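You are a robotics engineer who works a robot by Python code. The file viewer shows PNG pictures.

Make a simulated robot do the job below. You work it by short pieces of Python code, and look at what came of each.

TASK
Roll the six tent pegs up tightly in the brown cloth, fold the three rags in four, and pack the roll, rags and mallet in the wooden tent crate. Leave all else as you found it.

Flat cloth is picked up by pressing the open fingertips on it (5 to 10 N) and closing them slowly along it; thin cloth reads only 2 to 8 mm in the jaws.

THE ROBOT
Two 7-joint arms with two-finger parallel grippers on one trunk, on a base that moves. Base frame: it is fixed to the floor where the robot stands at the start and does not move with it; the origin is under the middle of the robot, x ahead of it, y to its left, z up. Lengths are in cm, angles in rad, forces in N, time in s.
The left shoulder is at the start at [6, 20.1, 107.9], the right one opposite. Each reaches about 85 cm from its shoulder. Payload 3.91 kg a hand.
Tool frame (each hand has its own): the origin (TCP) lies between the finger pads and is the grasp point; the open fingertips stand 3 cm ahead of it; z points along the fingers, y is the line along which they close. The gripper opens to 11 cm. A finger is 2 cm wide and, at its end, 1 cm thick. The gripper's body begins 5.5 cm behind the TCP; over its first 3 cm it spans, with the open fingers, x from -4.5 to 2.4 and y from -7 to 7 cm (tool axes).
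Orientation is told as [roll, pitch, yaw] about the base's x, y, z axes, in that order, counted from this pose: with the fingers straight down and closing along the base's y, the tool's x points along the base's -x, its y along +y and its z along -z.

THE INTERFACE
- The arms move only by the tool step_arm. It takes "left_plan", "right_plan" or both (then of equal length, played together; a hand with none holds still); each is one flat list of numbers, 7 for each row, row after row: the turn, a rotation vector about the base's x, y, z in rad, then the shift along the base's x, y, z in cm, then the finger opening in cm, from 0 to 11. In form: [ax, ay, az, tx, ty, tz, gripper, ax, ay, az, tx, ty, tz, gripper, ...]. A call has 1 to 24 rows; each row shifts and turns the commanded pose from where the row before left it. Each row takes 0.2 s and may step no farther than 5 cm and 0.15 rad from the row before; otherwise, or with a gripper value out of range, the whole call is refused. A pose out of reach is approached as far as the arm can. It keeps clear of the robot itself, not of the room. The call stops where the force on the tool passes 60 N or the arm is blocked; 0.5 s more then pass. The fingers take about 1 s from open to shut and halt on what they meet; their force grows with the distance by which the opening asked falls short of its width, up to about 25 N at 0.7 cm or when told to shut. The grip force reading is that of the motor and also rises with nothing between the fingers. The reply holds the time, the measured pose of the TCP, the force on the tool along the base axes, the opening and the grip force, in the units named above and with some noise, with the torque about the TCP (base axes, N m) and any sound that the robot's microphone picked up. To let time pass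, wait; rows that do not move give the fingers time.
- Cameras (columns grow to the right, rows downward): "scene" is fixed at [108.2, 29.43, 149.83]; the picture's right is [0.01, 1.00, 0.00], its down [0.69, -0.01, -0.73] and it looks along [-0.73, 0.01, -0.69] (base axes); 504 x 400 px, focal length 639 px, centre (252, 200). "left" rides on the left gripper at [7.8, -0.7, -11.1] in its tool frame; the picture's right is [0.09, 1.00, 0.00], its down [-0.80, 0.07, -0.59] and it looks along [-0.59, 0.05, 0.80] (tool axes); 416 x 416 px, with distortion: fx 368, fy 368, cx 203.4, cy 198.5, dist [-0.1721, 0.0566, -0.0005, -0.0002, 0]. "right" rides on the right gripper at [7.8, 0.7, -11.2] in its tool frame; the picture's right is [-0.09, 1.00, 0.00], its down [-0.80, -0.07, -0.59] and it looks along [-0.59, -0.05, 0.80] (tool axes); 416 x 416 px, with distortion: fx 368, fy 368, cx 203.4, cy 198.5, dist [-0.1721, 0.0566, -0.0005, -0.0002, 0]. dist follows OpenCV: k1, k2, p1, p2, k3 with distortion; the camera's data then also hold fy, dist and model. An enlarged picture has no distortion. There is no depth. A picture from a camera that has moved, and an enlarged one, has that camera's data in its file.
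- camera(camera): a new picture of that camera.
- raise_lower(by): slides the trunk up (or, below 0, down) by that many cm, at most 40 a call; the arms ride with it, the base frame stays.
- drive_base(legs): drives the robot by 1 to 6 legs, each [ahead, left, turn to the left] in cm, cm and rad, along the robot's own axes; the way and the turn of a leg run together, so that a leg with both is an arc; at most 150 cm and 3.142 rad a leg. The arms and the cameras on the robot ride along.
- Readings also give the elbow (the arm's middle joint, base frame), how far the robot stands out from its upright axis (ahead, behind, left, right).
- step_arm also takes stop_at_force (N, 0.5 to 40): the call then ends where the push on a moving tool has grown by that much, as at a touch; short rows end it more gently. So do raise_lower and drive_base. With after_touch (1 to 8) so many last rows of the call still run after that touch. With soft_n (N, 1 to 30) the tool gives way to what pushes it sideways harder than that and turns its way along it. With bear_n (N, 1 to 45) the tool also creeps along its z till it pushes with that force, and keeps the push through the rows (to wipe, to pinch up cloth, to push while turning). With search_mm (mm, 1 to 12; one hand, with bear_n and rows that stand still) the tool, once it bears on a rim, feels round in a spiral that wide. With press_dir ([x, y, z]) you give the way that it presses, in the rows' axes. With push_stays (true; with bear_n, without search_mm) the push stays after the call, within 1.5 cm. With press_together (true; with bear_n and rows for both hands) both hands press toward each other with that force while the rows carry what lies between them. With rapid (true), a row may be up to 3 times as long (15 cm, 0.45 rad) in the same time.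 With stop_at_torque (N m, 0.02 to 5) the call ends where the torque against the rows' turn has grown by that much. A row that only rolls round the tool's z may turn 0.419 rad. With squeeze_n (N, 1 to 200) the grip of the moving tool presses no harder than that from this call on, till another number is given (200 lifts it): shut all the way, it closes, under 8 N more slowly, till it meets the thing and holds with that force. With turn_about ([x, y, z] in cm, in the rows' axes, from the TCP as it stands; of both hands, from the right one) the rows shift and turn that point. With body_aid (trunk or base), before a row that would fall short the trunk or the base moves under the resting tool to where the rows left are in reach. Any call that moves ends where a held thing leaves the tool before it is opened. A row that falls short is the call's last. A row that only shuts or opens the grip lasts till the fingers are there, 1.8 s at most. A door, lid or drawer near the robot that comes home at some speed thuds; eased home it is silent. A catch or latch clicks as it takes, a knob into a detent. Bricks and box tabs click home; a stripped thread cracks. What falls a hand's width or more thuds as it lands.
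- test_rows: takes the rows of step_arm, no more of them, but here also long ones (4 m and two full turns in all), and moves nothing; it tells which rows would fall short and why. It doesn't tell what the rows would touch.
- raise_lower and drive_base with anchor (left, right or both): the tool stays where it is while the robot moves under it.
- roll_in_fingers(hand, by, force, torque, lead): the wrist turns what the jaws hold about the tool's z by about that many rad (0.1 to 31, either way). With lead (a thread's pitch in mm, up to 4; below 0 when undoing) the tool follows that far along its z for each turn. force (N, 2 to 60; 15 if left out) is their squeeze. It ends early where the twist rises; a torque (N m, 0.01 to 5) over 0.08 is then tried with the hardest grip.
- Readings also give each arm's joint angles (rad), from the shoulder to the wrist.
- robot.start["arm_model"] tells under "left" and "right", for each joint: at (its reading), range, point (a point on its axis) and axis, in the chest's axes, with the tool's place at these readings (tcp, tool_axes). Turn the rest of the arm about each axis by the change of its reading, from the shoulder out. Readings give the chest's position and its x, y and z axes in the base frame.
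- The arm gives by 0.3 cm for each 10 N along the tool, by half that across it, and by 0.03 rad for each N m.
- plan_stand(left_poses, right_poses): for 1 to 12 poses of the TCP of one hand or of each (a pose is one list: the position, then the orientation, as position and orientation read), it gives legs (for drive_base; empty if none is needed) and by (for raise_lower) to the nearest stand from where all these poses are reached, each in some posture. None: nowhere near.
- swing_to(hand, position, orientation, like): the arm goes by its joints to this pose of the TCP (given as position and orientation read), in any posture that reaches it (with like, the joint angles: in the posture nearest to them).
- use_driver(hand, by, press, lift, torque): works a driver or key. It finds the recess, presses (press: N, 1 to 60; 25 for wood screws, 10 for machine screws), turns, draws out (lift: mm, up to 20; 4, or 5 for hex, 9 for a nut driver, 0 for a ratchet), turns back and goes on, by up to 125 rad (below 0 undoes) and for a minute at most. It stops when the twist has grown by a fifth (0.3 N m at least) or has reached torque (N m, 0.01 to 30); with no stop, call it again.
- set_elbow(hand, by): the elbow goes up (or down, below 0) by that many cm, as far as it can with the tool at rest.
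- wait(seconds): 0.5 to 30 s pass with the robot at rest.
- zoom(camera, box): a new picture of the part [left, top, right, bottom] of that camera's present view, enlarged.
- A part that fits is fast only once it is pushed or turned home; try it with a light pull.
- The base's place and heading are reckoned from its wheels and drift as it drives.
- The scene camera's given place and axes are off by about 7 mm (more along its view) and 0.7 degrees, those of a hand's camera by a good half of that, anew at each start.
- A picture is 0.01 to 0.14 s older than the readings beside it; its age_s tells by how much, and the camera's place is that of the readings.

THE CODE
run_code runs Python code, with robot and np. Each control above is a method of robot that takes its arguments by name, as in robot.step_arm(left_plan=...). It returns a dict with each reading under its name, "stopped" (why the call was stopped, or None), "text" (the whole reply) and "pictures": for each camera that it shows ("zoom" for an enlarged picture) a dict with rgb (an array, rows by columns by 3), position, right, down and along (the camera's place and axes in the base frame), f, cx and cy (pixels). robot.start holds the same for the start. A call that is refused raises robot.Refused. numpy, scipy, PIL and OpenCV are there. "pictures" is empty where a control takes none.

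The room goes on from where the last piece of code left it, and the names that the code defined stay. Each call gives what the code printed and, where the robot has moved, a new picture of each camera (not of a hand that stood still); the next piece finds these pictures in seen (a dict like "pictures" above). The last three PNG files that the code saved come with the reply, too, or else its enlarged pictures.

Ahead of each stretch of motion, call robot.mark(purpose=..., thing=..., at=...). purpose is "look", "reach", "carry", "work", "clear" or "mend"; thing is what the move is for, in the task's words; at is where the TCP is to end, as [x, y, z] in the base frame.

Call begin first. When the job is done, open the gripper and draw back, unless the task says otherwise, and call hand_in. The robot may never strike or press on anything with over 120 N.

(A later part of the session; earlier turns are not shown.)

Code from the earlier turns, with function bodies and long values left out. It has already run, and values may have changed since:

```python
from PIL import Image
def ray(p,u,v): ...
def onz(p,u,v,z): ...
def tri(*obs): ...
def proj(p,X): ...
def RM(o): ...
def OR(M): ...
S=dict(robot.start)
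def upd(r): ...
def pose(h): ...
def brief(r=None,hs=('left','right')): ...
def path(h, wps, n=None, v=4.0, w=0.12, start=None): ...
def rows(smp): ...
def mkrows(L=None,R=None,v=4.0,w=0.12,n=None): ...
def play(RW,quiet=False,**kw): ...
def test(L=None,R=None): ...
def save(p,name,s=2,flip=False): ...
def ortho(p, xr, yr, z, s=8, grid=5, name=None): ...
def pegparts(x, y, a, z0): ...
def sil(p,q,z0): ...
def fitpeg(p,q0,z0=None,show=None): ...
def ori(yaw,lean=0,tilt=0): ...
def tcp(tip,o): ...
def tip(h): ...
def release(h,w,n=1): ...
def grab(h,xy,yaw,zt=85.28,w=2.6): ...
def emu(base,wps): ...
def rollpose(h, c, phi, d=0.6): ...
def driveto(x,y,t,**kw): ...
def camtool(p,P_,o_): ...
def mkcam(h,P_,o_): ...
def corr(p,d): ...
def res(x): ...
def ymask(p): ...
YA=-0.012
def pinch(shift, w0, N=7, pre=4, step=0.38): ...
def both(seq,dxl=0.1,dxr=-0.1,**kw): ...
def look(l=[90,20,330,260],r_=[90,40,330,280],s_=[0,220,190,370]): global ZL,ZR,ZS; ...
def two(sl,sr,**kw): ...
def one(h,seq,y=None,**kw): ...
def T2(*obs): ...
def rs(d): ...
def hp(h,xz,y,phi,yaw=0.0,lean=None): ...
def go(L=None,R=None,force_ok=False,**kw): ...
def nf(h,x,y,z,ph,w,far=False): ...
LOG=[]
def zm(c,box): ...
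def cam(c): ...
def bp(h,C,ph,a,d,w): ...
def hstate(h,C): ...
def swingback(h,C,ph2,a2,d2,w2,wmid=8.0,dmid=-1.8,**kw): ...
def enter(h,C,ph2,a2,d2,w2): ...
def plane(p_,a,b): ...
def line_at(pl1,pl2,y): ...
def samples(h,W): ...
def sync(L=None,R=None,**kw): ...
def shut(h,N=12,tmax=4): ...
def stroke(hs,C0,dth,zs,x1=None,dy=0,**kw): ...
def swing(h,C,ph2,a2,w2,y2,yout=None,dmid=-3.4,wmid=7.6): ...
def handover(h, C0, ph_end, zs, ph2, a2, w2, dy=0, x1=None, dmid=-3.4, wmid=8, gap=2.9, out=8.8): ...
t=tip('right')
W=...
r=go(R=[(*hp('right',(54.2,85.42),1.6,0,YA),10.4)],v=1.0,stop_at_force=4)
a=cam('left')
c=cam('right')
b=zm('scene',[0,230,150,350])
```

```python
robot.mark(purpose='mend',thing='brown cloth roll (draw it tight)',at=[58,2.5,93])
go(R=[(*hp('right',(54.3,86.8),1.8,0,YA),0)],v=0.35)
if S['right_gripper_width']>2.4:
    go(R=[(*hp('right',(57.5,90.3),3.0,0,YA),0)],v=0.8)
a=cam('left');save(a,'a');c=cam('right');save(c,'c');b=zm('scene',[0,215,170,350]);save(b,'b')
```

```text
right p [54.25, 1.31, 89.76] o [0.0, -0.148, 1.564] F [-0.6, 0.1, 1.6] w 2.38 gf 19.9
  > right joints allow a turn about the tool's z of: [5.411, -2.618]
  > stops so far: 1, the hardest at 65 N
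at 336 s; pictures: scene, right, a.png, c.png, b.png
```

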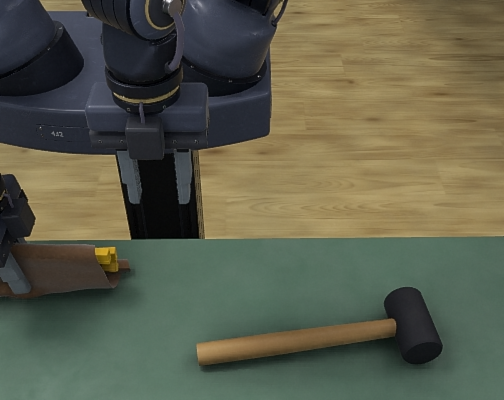

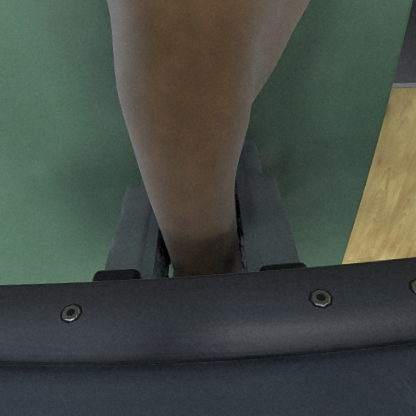

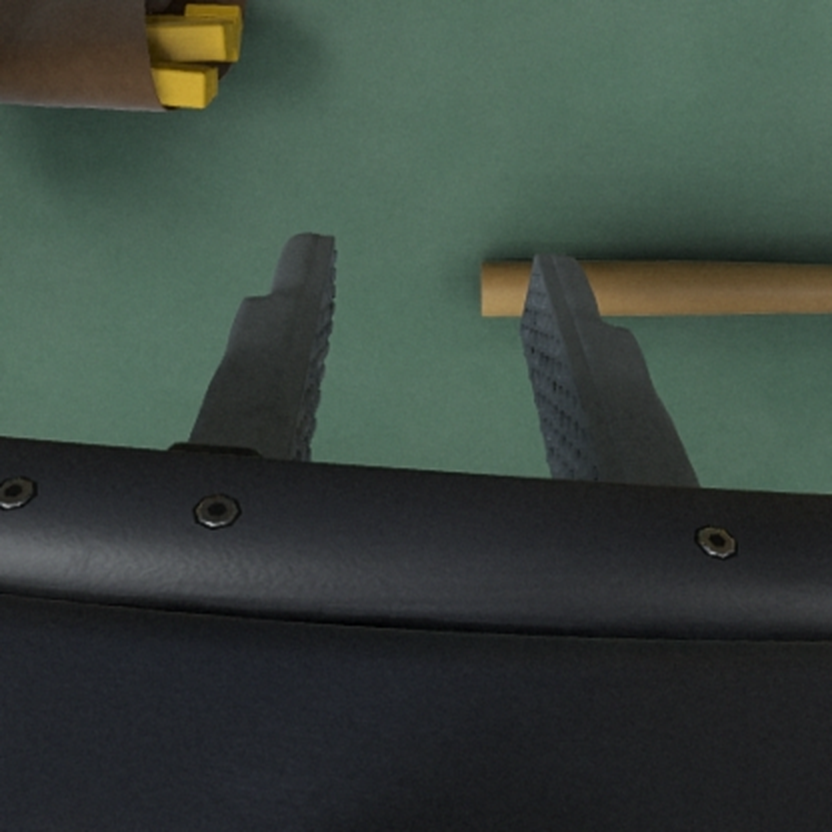

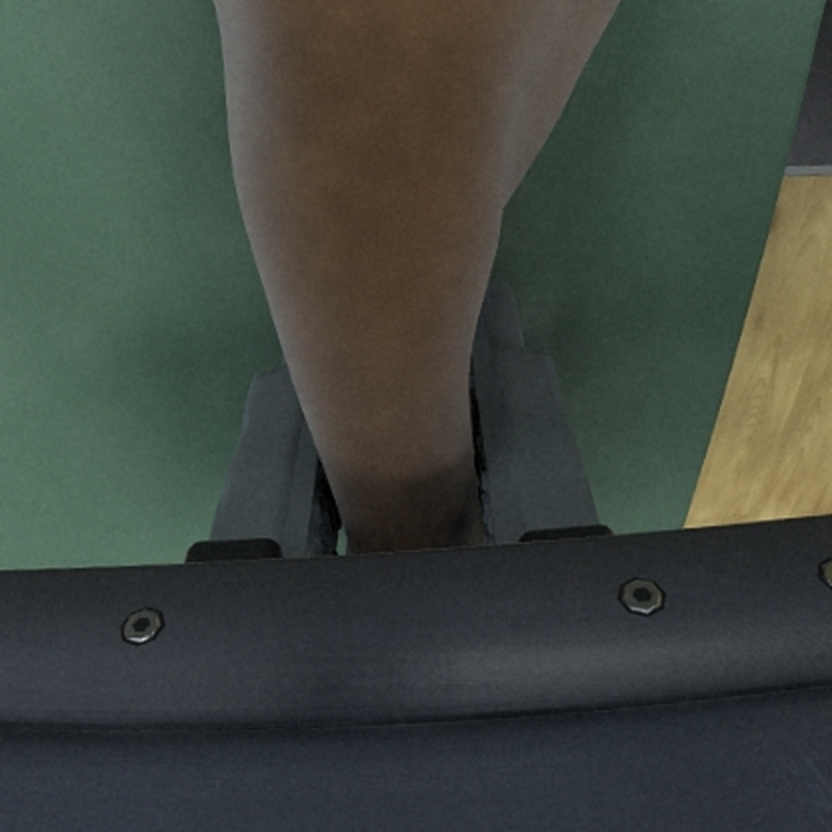

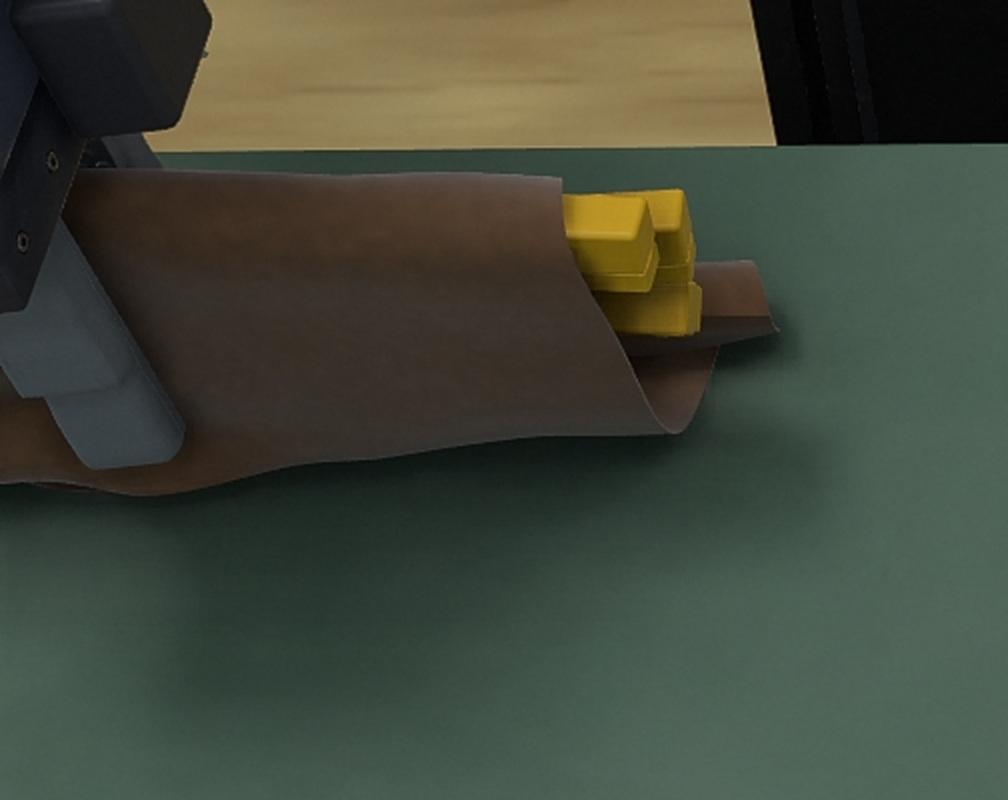

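```python
go(R=[(*hp('right',(54.8,88.6),2.2,0,YA),0)],v=0.4)
if S['right_gripper_width']>2.1:
    go(R=[(*hp('right',(57.5,90.8),3.0,0,YA),0)],v=0.7)
a=cam('left');save(a,'a');c=cam('right');save(c,'c');b=zm('scene',[0,215,170,350]);save(b,'b')
```

```text
right p [54.88, 1.78, 91.57] o [0.002, -0.147, 1.555] F [-0.3, 0.1, -1.8] w 1.57 gf 20.0
  > right joints allow a turn about the tool's z of: [5.411, -2.618]
  > stops so far: 1, the hardest at 65 N
at 337 s; pictures: scene, right, a.png, c.png, b.png
```

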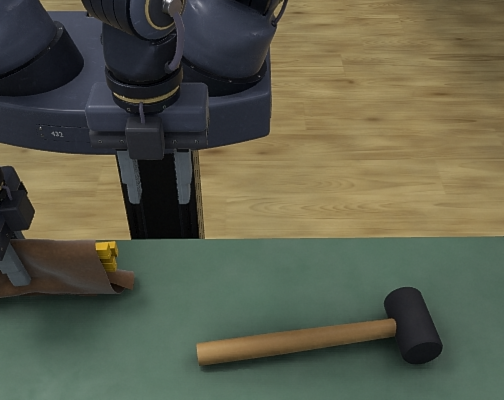

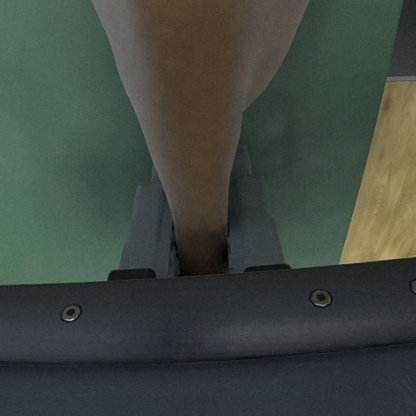

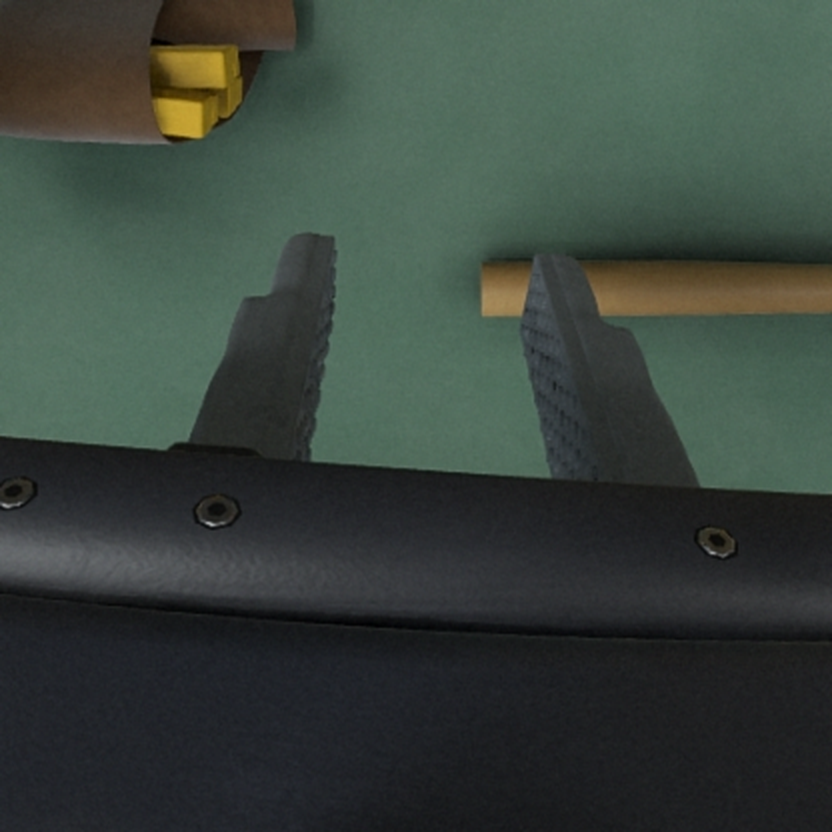

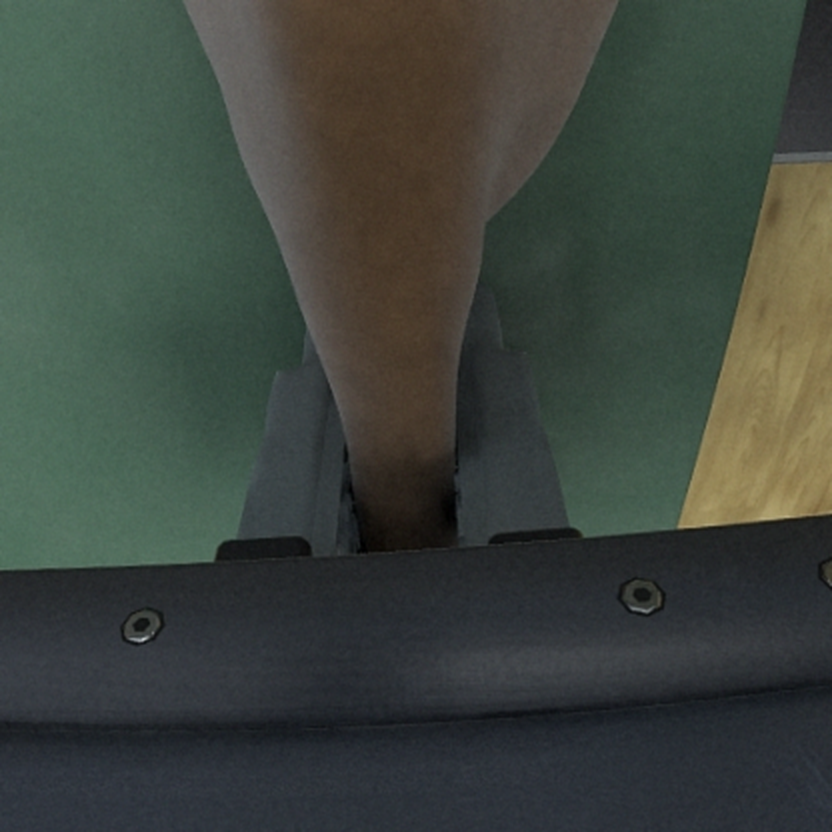

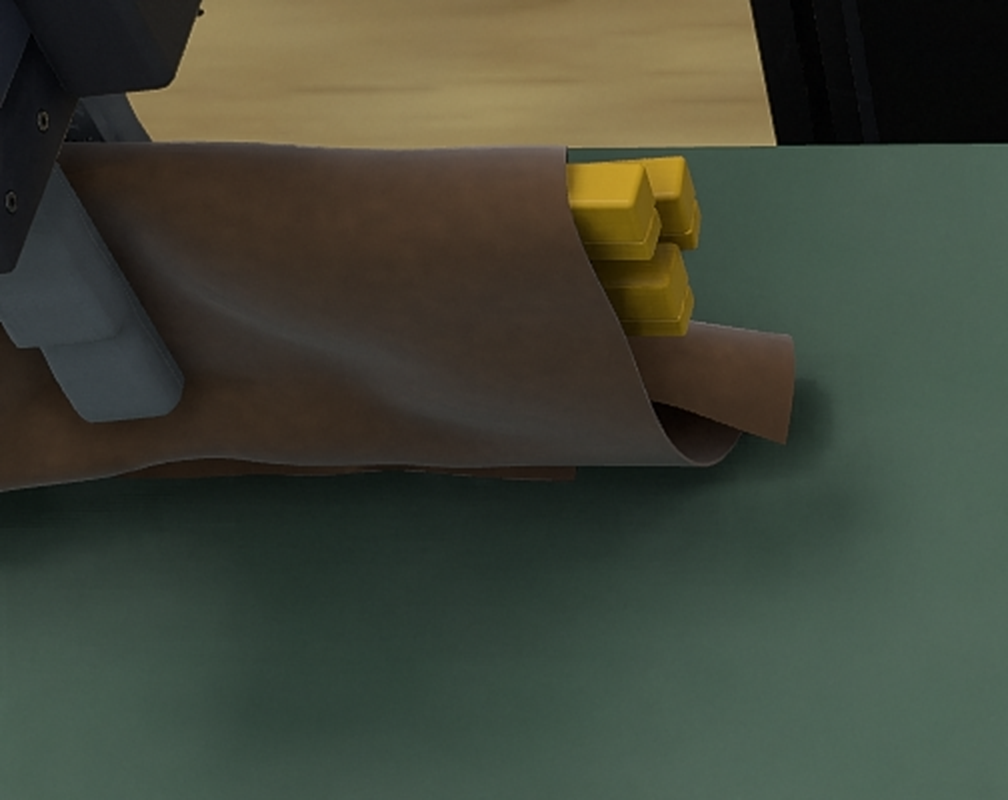

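```python
go(R=[(*hp('right',(56.0,92.6),3.0,0,YA),0)],v=0.5)
a=cam('left');save(a,'a');c=cam('right');save(c,'c');b=zm('scene',[0,200,190,350]);save(b,'b')
```

```text
right p [55.95, 2.61, 95.51] o [0.002, -0.155, 1.555] F [-0.3, 0.1, -1.5] w 1.57 gf 19.1
  > right joints allow a turn about the tool's z of: [5.236, -2.618]
  > stops so far: 1, the hardest at 65 N
at 340 s; pictures: scene, right, a.png, c.png, b.png
```

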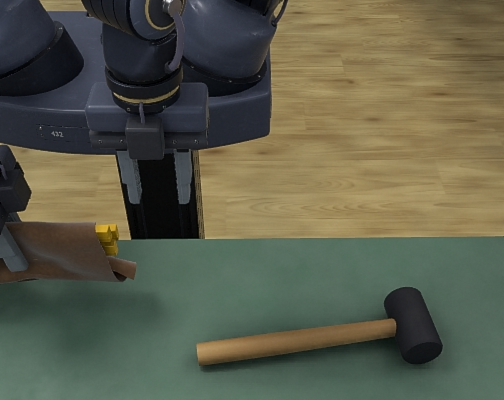

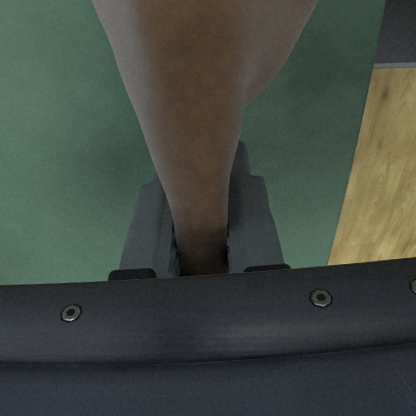

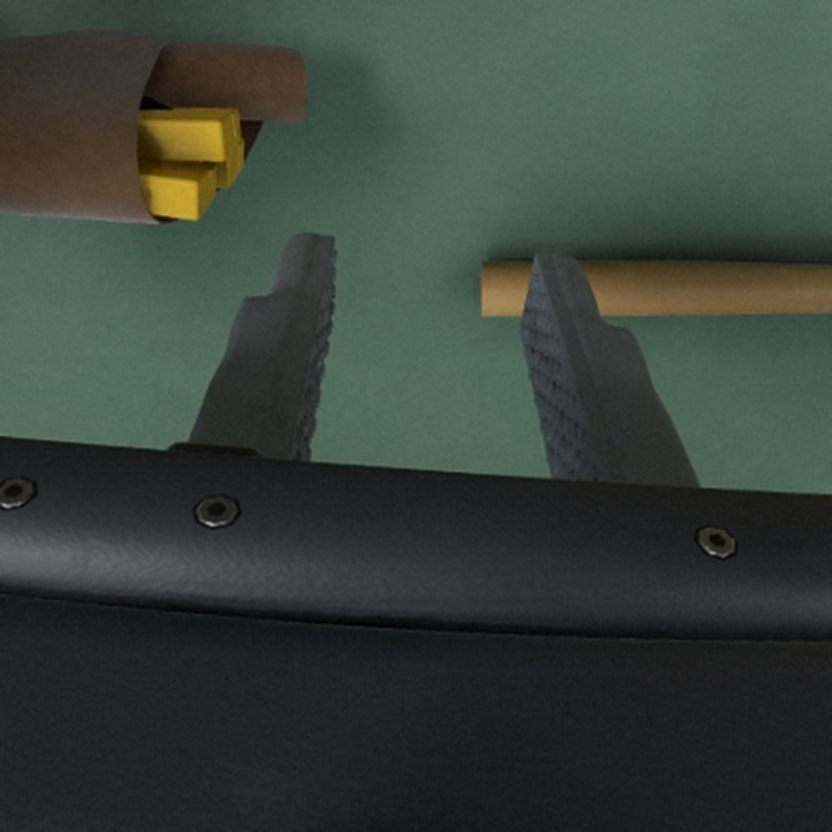

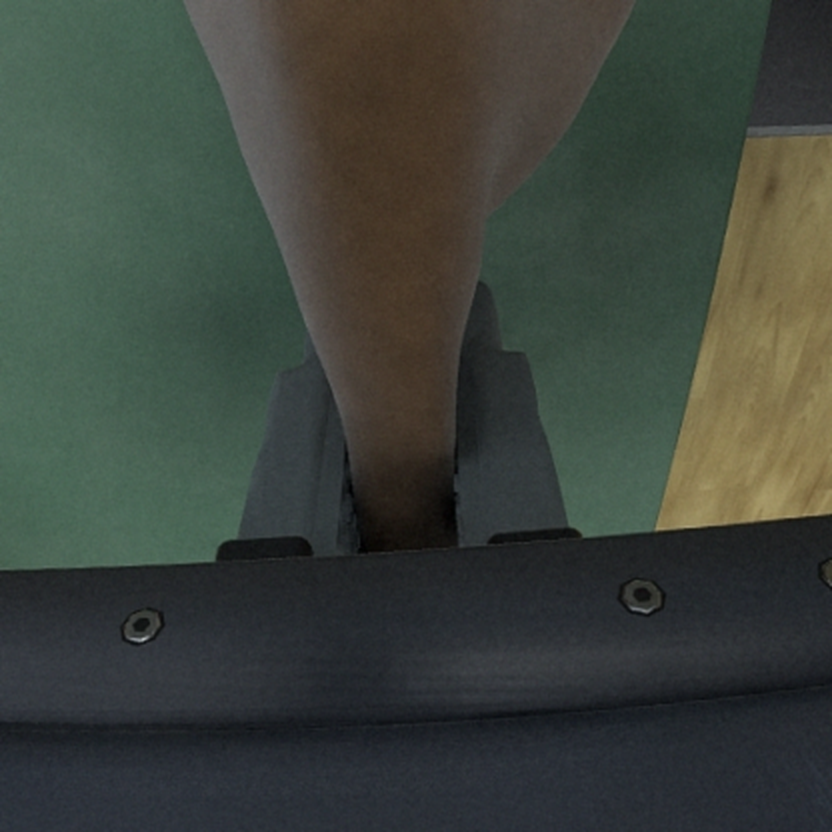

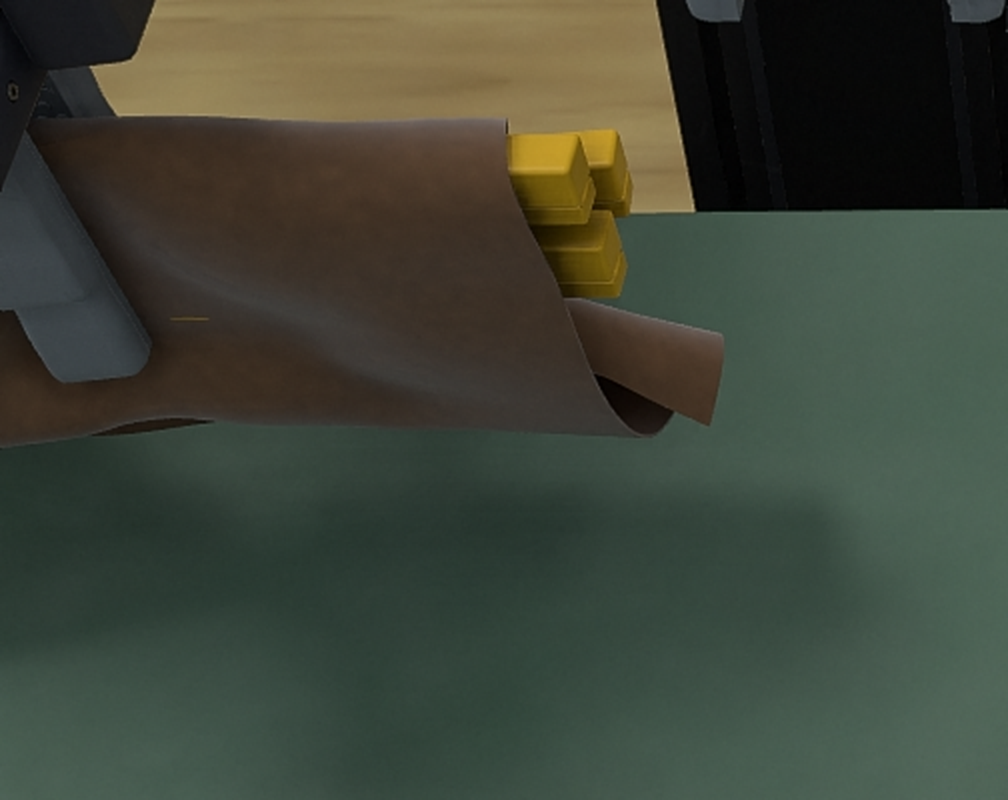

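```python
robot.mark(purpose='mend',thing='tent pegs (heads sticking out of the roll)',at=[56,21,93])
W=[([56.3,21,100],[-0.15,-0.25,-0.8],6),(*hp('left',(56.0,90.5),19.0,0,YA,0.72),8)]
r=test(W,None)
if 'every row is in reach' in r['text']:
    go(L=W,v=3,w=0.14)
    a=cam('left');save(a,'a')
```

```text
every row is in reach
left p [56.05, 21.01, 92.77] o [0.007, -0.726, -1.583] F [-0.1, 0.0, -1.9] w 8.03 gf 0.1
  > left joints allow a turn about the tool's z of: [2.269, -5.76]
  > stops so far: 1, the hardest at 65 N
at 343 s; pictures: scene, left, a.png
```

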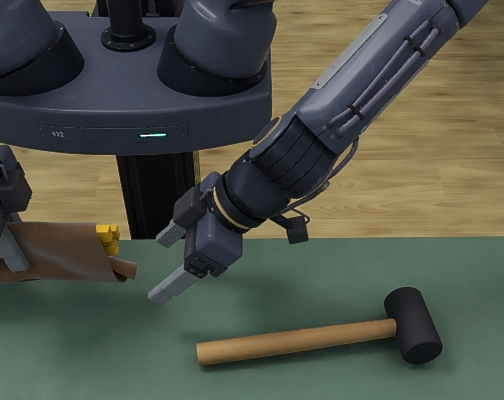

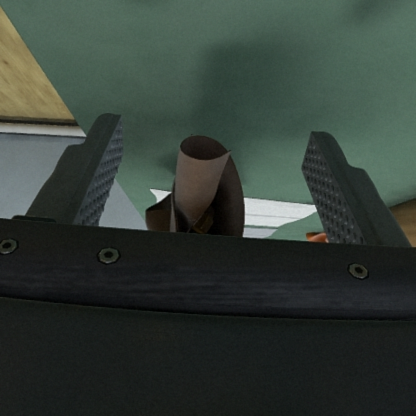

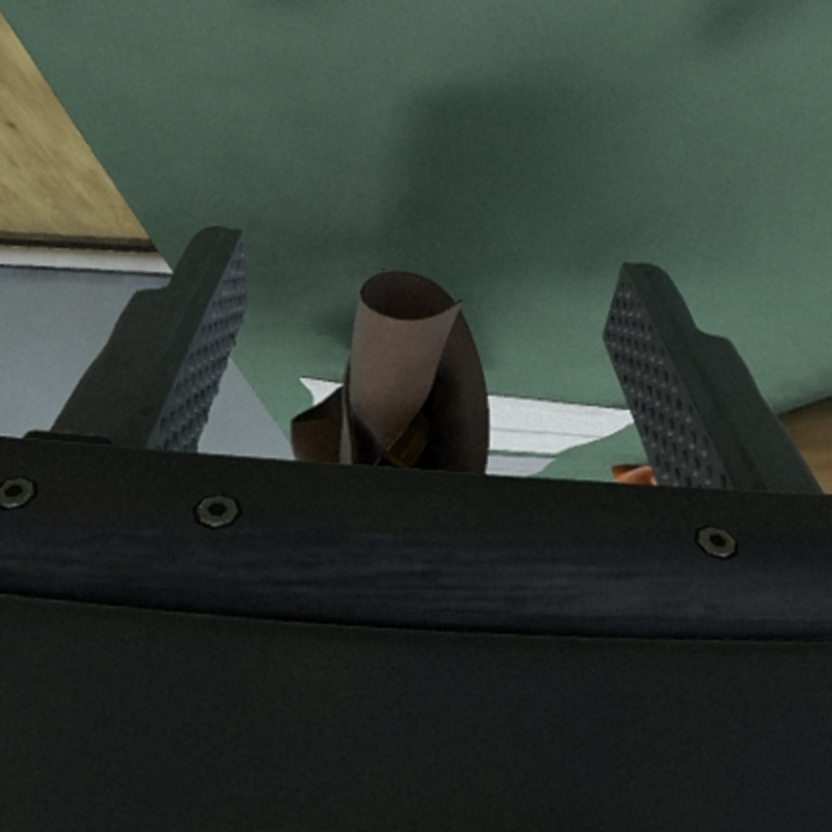

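```python
ZL=zm('left',[135,120,265,250])
im=ZL['rgb'].astype(float)/255;im=np.clip(im*1.6,0,1)**0.7
Image.fromarray((im*255).astype('u1')).resize((832,832),Image.LANCZOS).rotate(180).save('a.png')
def ony(p,u,v,y):
    o,d=ray(p,u,v);return o+d*(y-o[1])/d[1]
print(ZL['position'])
for y in (14,9,0,-12):
    print(y,[np.round(proj(ZL,[x,y,z])[0][0]*-2+832) for x,z in((56,85),(56,88),(56,90),(53,90),(56,92))])
```

```text
[55.028 34.229 96.285]
14 [array([ 330., 1047.]), array([347., 751.]), array([360., 544.]), array([691., 569.]), array([373., 329.])]
9 [array([363., 830.]), array([379., 584.]), array([389., 413.]), array([658., 432.]), array([400., 237.])]
0 [array([401., 588.]), array([413., 399.]), array([421., 270.]), array([622., 283.]), array([430., 137.])]
-12 [array([429., 405.]), array([439., 261.]), array([445., 163.]), array([595., 173.]), array([452.,  63.])]
at 343 s; pictures: a.png
```

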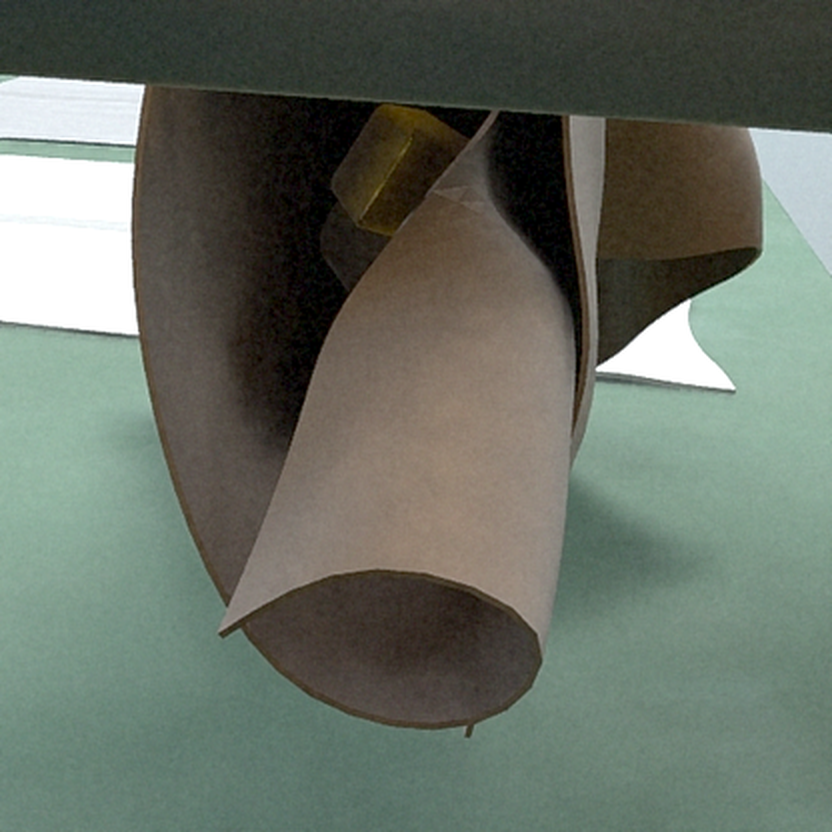

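```python
robot.mark(purpose='mend',thing='brown cloth roll (draw it tight)',at=[63.5,2.6,91.1])
WR=[(*hp('right',(56.3,91.3),3.0,0,YA),0),(*hp('right',(59.0,90.1),3.0,0,YA),0),(*hp('right',(62,89.0),3.0,0,YA),0),(*hp('right',(63.5,88.15),3.0,0,YA),0)]
WL=[(*hp('left',(57,91.2),19.6,0,YA,0.6),6),(*hp('left',(59,91.5),19.6,0,YA,0.45),4),(*hp('left',(62,91.0),19.3,0,YA,0.3),2),(*hp('left',(63.5,90.5),18.5,0,YA,0.17),1.3)]
def dens(h,W,k):
    # k rows for each waypoint
    sm=samples(h,W);out=[]
    for (p0,r0,g0),(p1,r1,g1) in zip(sm[:-1],sm[1:]):
        rv=(r1*r0.inv()).as_rotvec()
        for i in range(k): out.append(list(rv/k)+list((p1-p0)/k)+[float(g0+(g1-g0)*(i+1)/k)])
    return out
RW={'left':dens('left',WL,3),'right':dens('right',WR,3)}
t=robot.test_rows(**{x+'_plan':[float(v) for row in rw for v in row] for x,rw in RW.items()})['text'];print(t)
if 'every row is in reach' in t:
    play(RW)
    a=cam('left');save(a,'a');c=cam('right');save(c,'c');b=zm('scene',[0,250,190,400]);save(b,'b')
```

```text
every row is in reach
left p [63.53, 18.97, 93.45] o [-0.009, -0.164, -1.581] F [-0.1, 0.1, -0.1] w 1.25 gf 0.0
right p [63.44, 2.5, 91.13] o [-0.003, -0.145, 1.559] F [-0.1, 0.1, -1.6] w 1.54 gf 18.9
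  > left joints allow a turn about the tool's z of: [2.443, -5.236]
  > right joints allow a turn about the tool's z of: [5.236, -2.443]
  > stops so far: 1, the hardest at 65 N
at 346 s; pictures: scene, right, left, a.png, c.png, b.png
```

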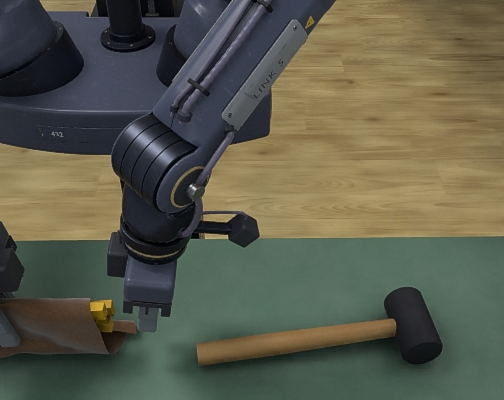

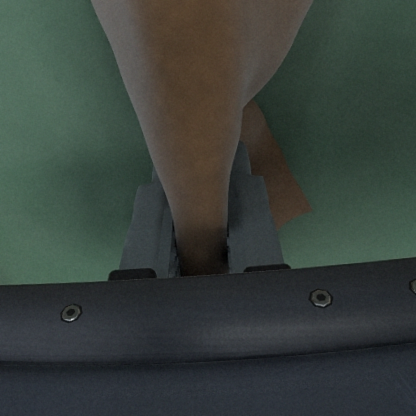

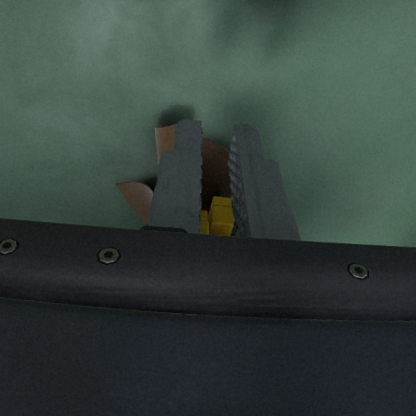

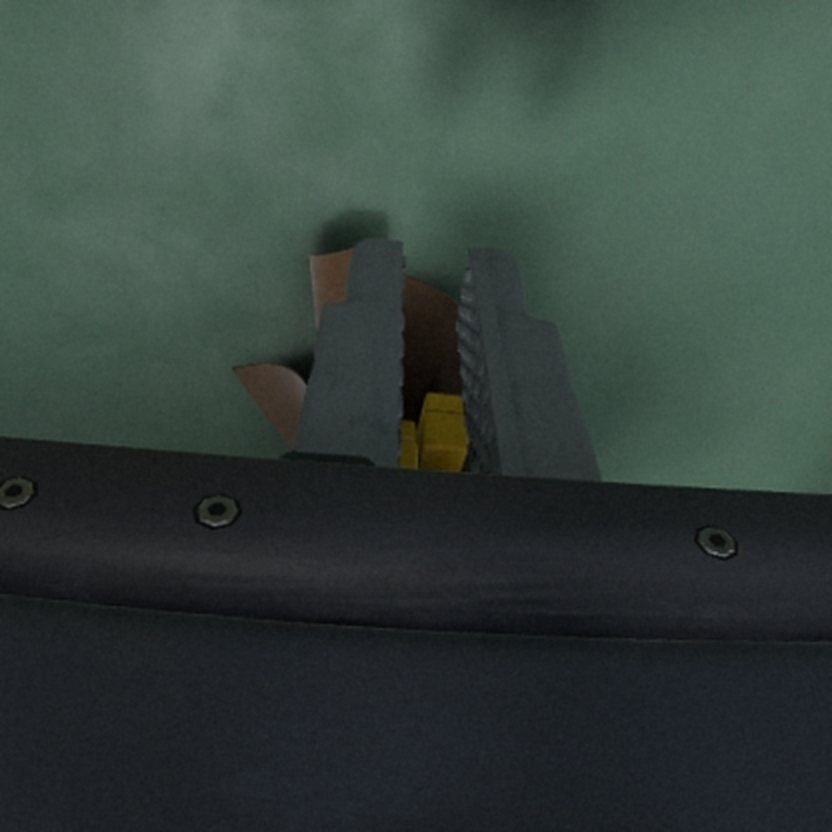

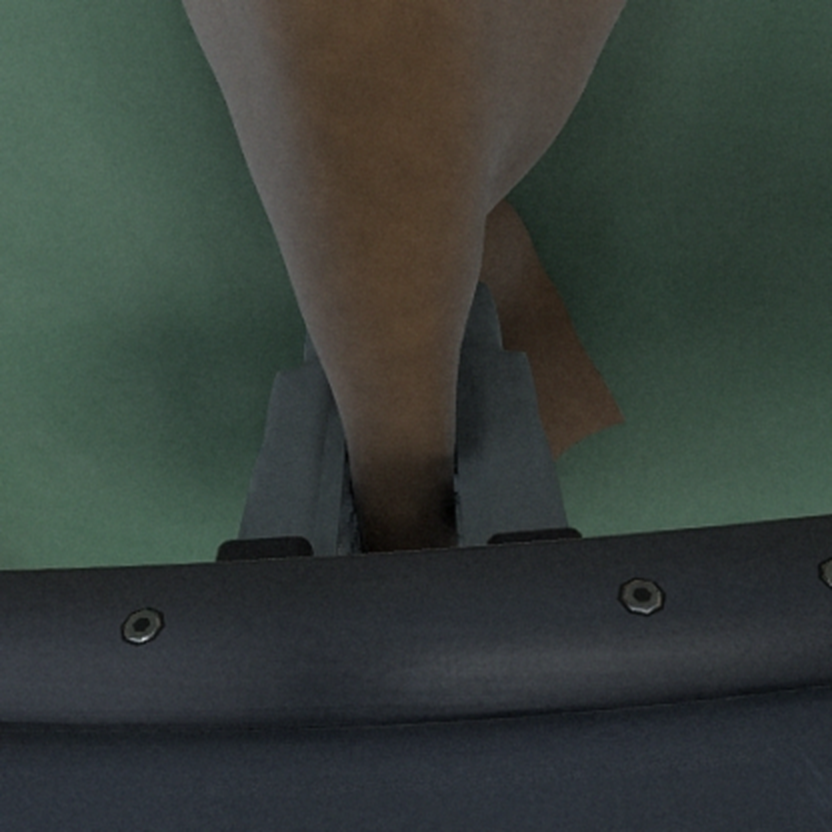

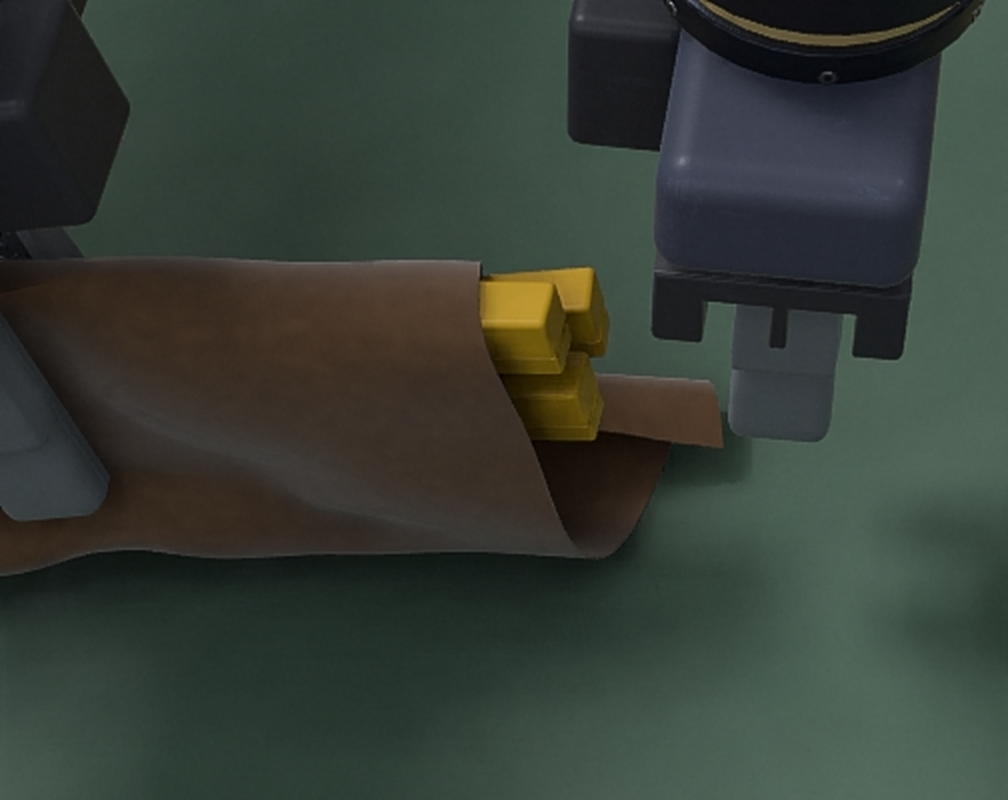

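```python
L340=[p_ for c_,t_,p_ in LOG if c_=='left' and abs(t_-340)<1][0];S340=[p_ for c_,t_,p_ in LOG if c_=='scene' and abs(t_-340)<1][0]
sh=tip('right')-np.array([55.96,3.07,92.54]);print(sh)
for n_,l,s in [('A top near',(205,178),(580,135)),('A top far',(200,219),(572,175)),('B top near',(228,110),(618,130)),('C',(240,160),(612,215))]:
    X,e=T2((L340,*l),(S340,*s));print(n_,X+sh,e)
for y in (13.2,13.8):
    print([np.round(ony(b,u/2,v/2,y),1) for u,v in[(597,438),(592,268),(545,322),(560,372)]])
print('edge',ony(b,240,132,10.8),'tail corner',onz(c,311,211,85.15),onz(a,117,183,85.15))
```

```text
[ 7.494 -0.137 -4.379]
A top near [63.651 14.258 94.21 ] [0.09, 0.09]
A top far [64.831 14.143 94.21 ] [0.02, 0.02]
B top near [62.162 14.681 92.872] [0.09, 0.09]
C [63.894 14.697 91.948] [0.13, 0.13]
[array([60.7, 13.2, 84.3]), array([58.1, 13.2, 87.5]), array([62.1, 13.2, 90.6]), array([62. , 13.2, 88.6])]
[array([62.4, 13.8, 86.7]), array([60. , 13.8, 89.8]), array([63.8, 13.8, 92.8]), array([63.7, 13.8, 90.9])]
edge [58.62  10.8   88.277] tail corner [57.313 10.167 85.15 ] [57.298 10.282 85.15 ]
at 346 s; pictures: none, as the robot has not moved
```

```python
robot.mark(purpose='mend',thing='tent pegs (push the heads into the roll)',at=[63.5,13.3,92.8])
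go(R=[(*hp('right',(63.5,87.6),3.0,0,YA),0)],n=3,squeeze_n=8)
go(L=[(*hp('left',(63.5,89.8),16.4,0,YA,0.05),0)],n=4,squeeze_n=200,quiet=True)
r=go(L=[(*hp('left',(63.5,89.8),13.0,0,YA,0.05),0)],v=0.4,stop_at_force=16)
brief()
a=cam('left');save(a,'a');c=cam('right');save(c,'c');b=zm('scene',[0,250,190,400]);save(b,'b')
```

```text
right p [63.54, 2.53, 90.57] o [-0.002, -0.152, 1.557] F [0.0, 0.3, -0.4] w 1.57 gf 8.2
  > right joints allow a turn about the tool's z of: [5.236, -2.443]
  > stops so far: 1, the hardest at 65 N
left p [63.47, 13.27, 92.83] o [0.0, -0.047, -1.581] F [0.2, 2.6, -0.2] w 0.0 gf 18.9
  > left joints allow a turn about the tool's z of: [2.618, -2.618]
  > stops so far: 1, the hardest at 65 N
left p [63.47, 13.27, 92.83] o [0.0, -0.047, -1.581] F [0.2, 2.6, -0.2] w 0.0 gf 18.9
right p [63.54, 2.4, 90.59] o [-0.002, -0.154, 1.557] F [-0.5, -2.4, -0.5] w 1.59 gf 9.0
at 351 s; pictures: scene, right, left, a.png, c.png, b.png
```

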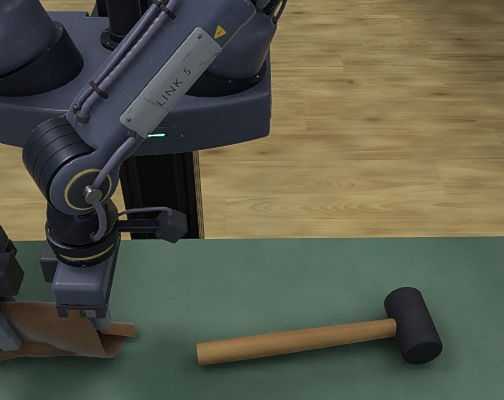

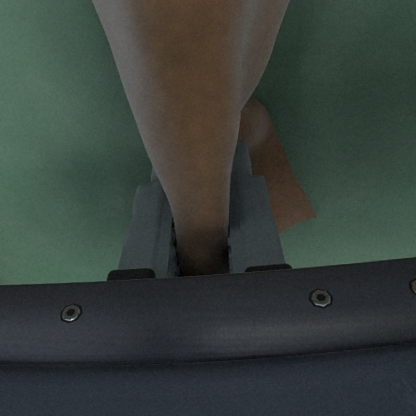

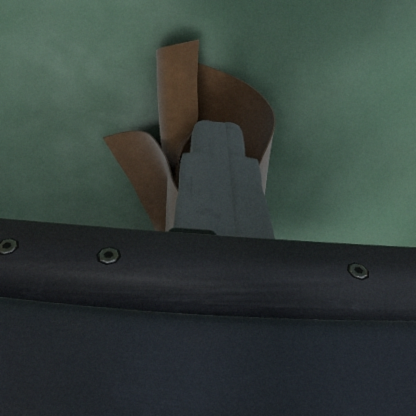

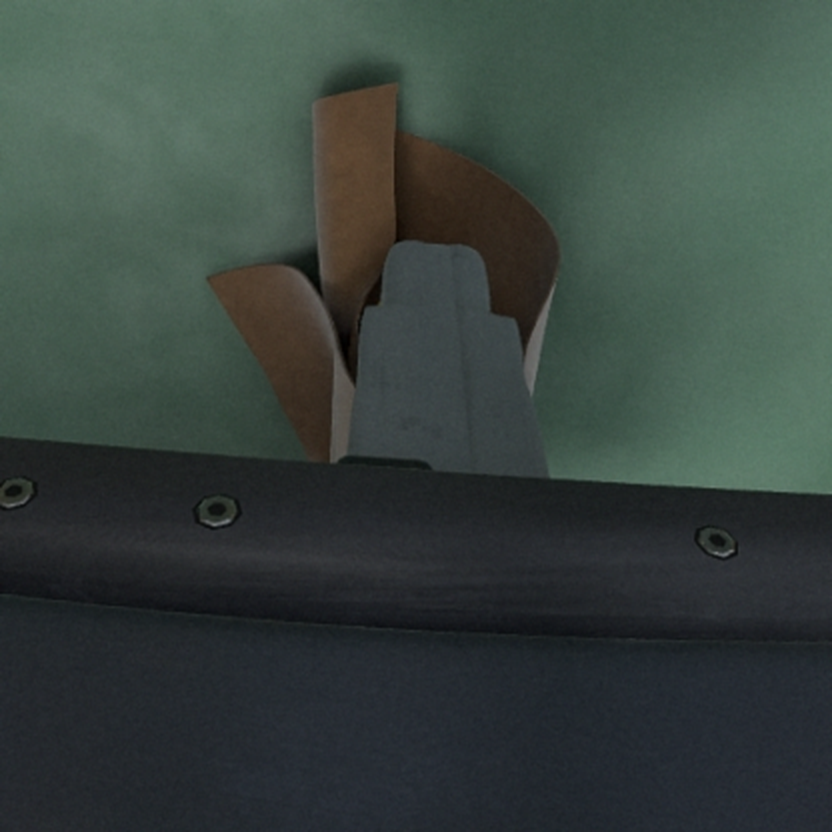

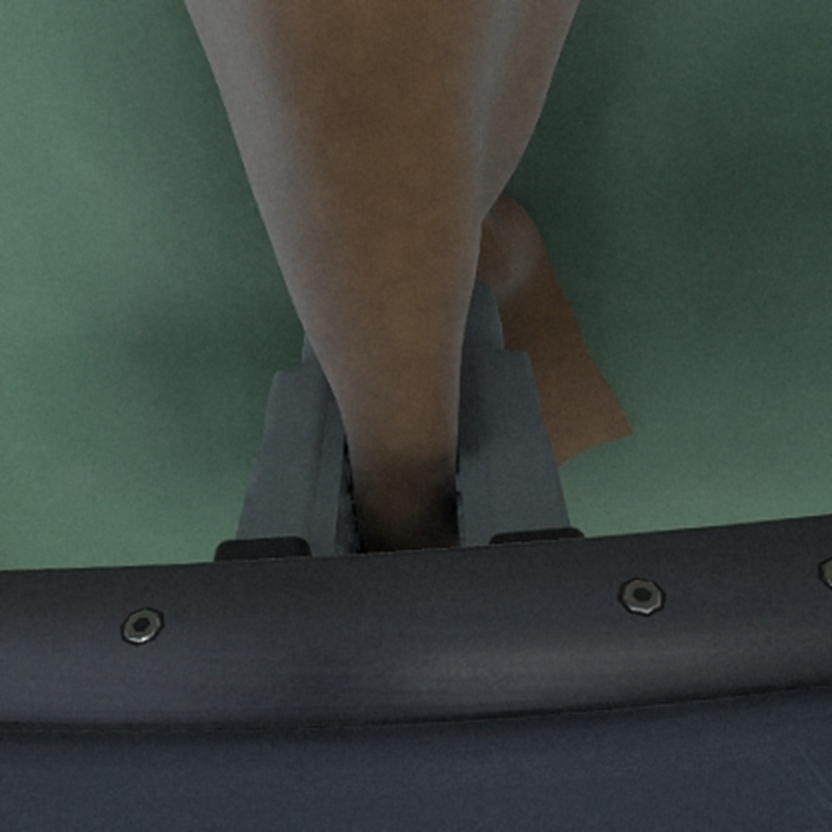

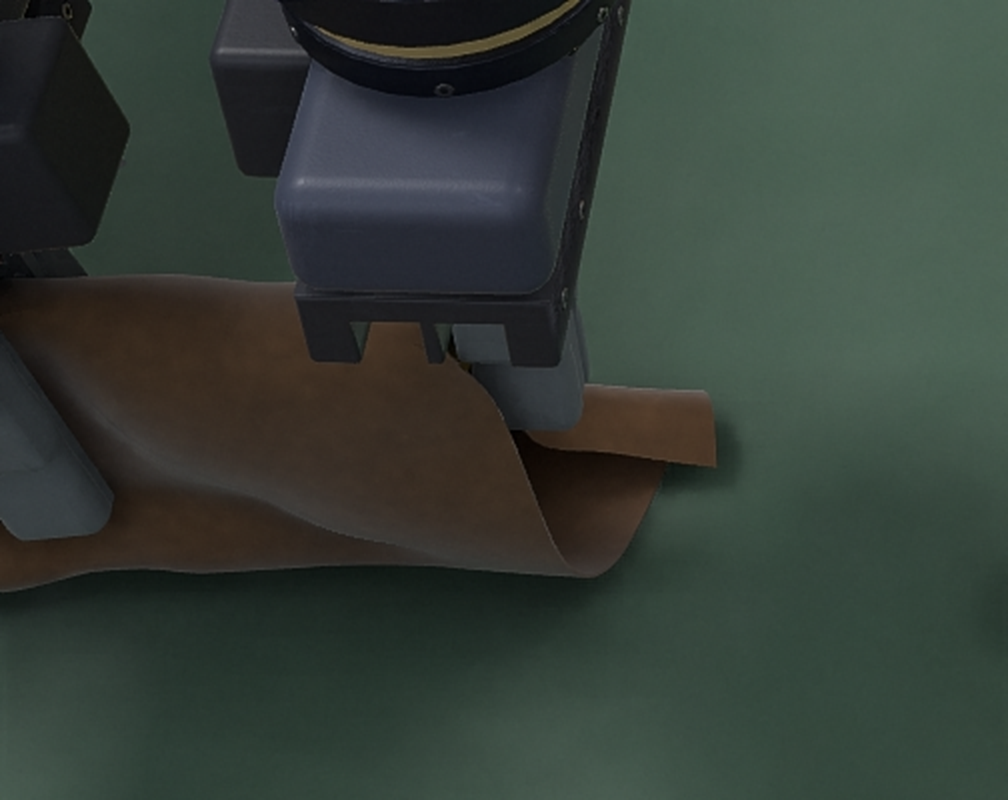

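```python
robot.mark(purpose='mend',thing='brown cloth (tail, to draw the roll tight)',at=[58.4,9.6,88.3])
W=[(*hp('left',(63.0,89.9),14.8,0,YA,0.12),0),(*hp('left',(59.6,89.6),14.0,0,YA,0.28),0),(*hp('left',(58.2,88.2),10.5,0,YA,0.42),0),(*hp('left',(58.3,86.6),8.4,0,YA,0.45),0)]
r=test(W,None)
if 'every row is in reach' in r['text']:
    go(L=W,v=1.8,quiet=True)
    r=go(L=[(*hp('left',(58.4,85.4),8.3,0,YA,0.45),0)],v=0.3,stop_at_force=3)
    print(tip('left'))
    a=cam('left');save(a,'a');c=cam('right');save(c,'c');b=zm('scene',[0,250,190,400]);save(b,'b')
```

```text
every row is in reach
left p [58.46, 9.61, 88.34] o [0.003, -0.452, -1.581] F [-0.2, 0.3, -0.3] w 0.0 gf 19.1
STOPPED: stopped in row 5 (left hand): the force on the tool changed by as much as was asked; the commanded pose now lies on the row's line, as far along as the tool got
  > left joints allow a turn about the tool's z of: [2.618, -5.411]
  > stops so far: 1, the hardest at 65 N
  > stopped in row 5 (left hand): the force on the tool changed by as much as was asked; the commanded pose now lies on the row's line, as far along as the tool got
[58.456  8.3   85.641]
at 355 s; pictures: scene, left, a.png, c.png, b.png
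```

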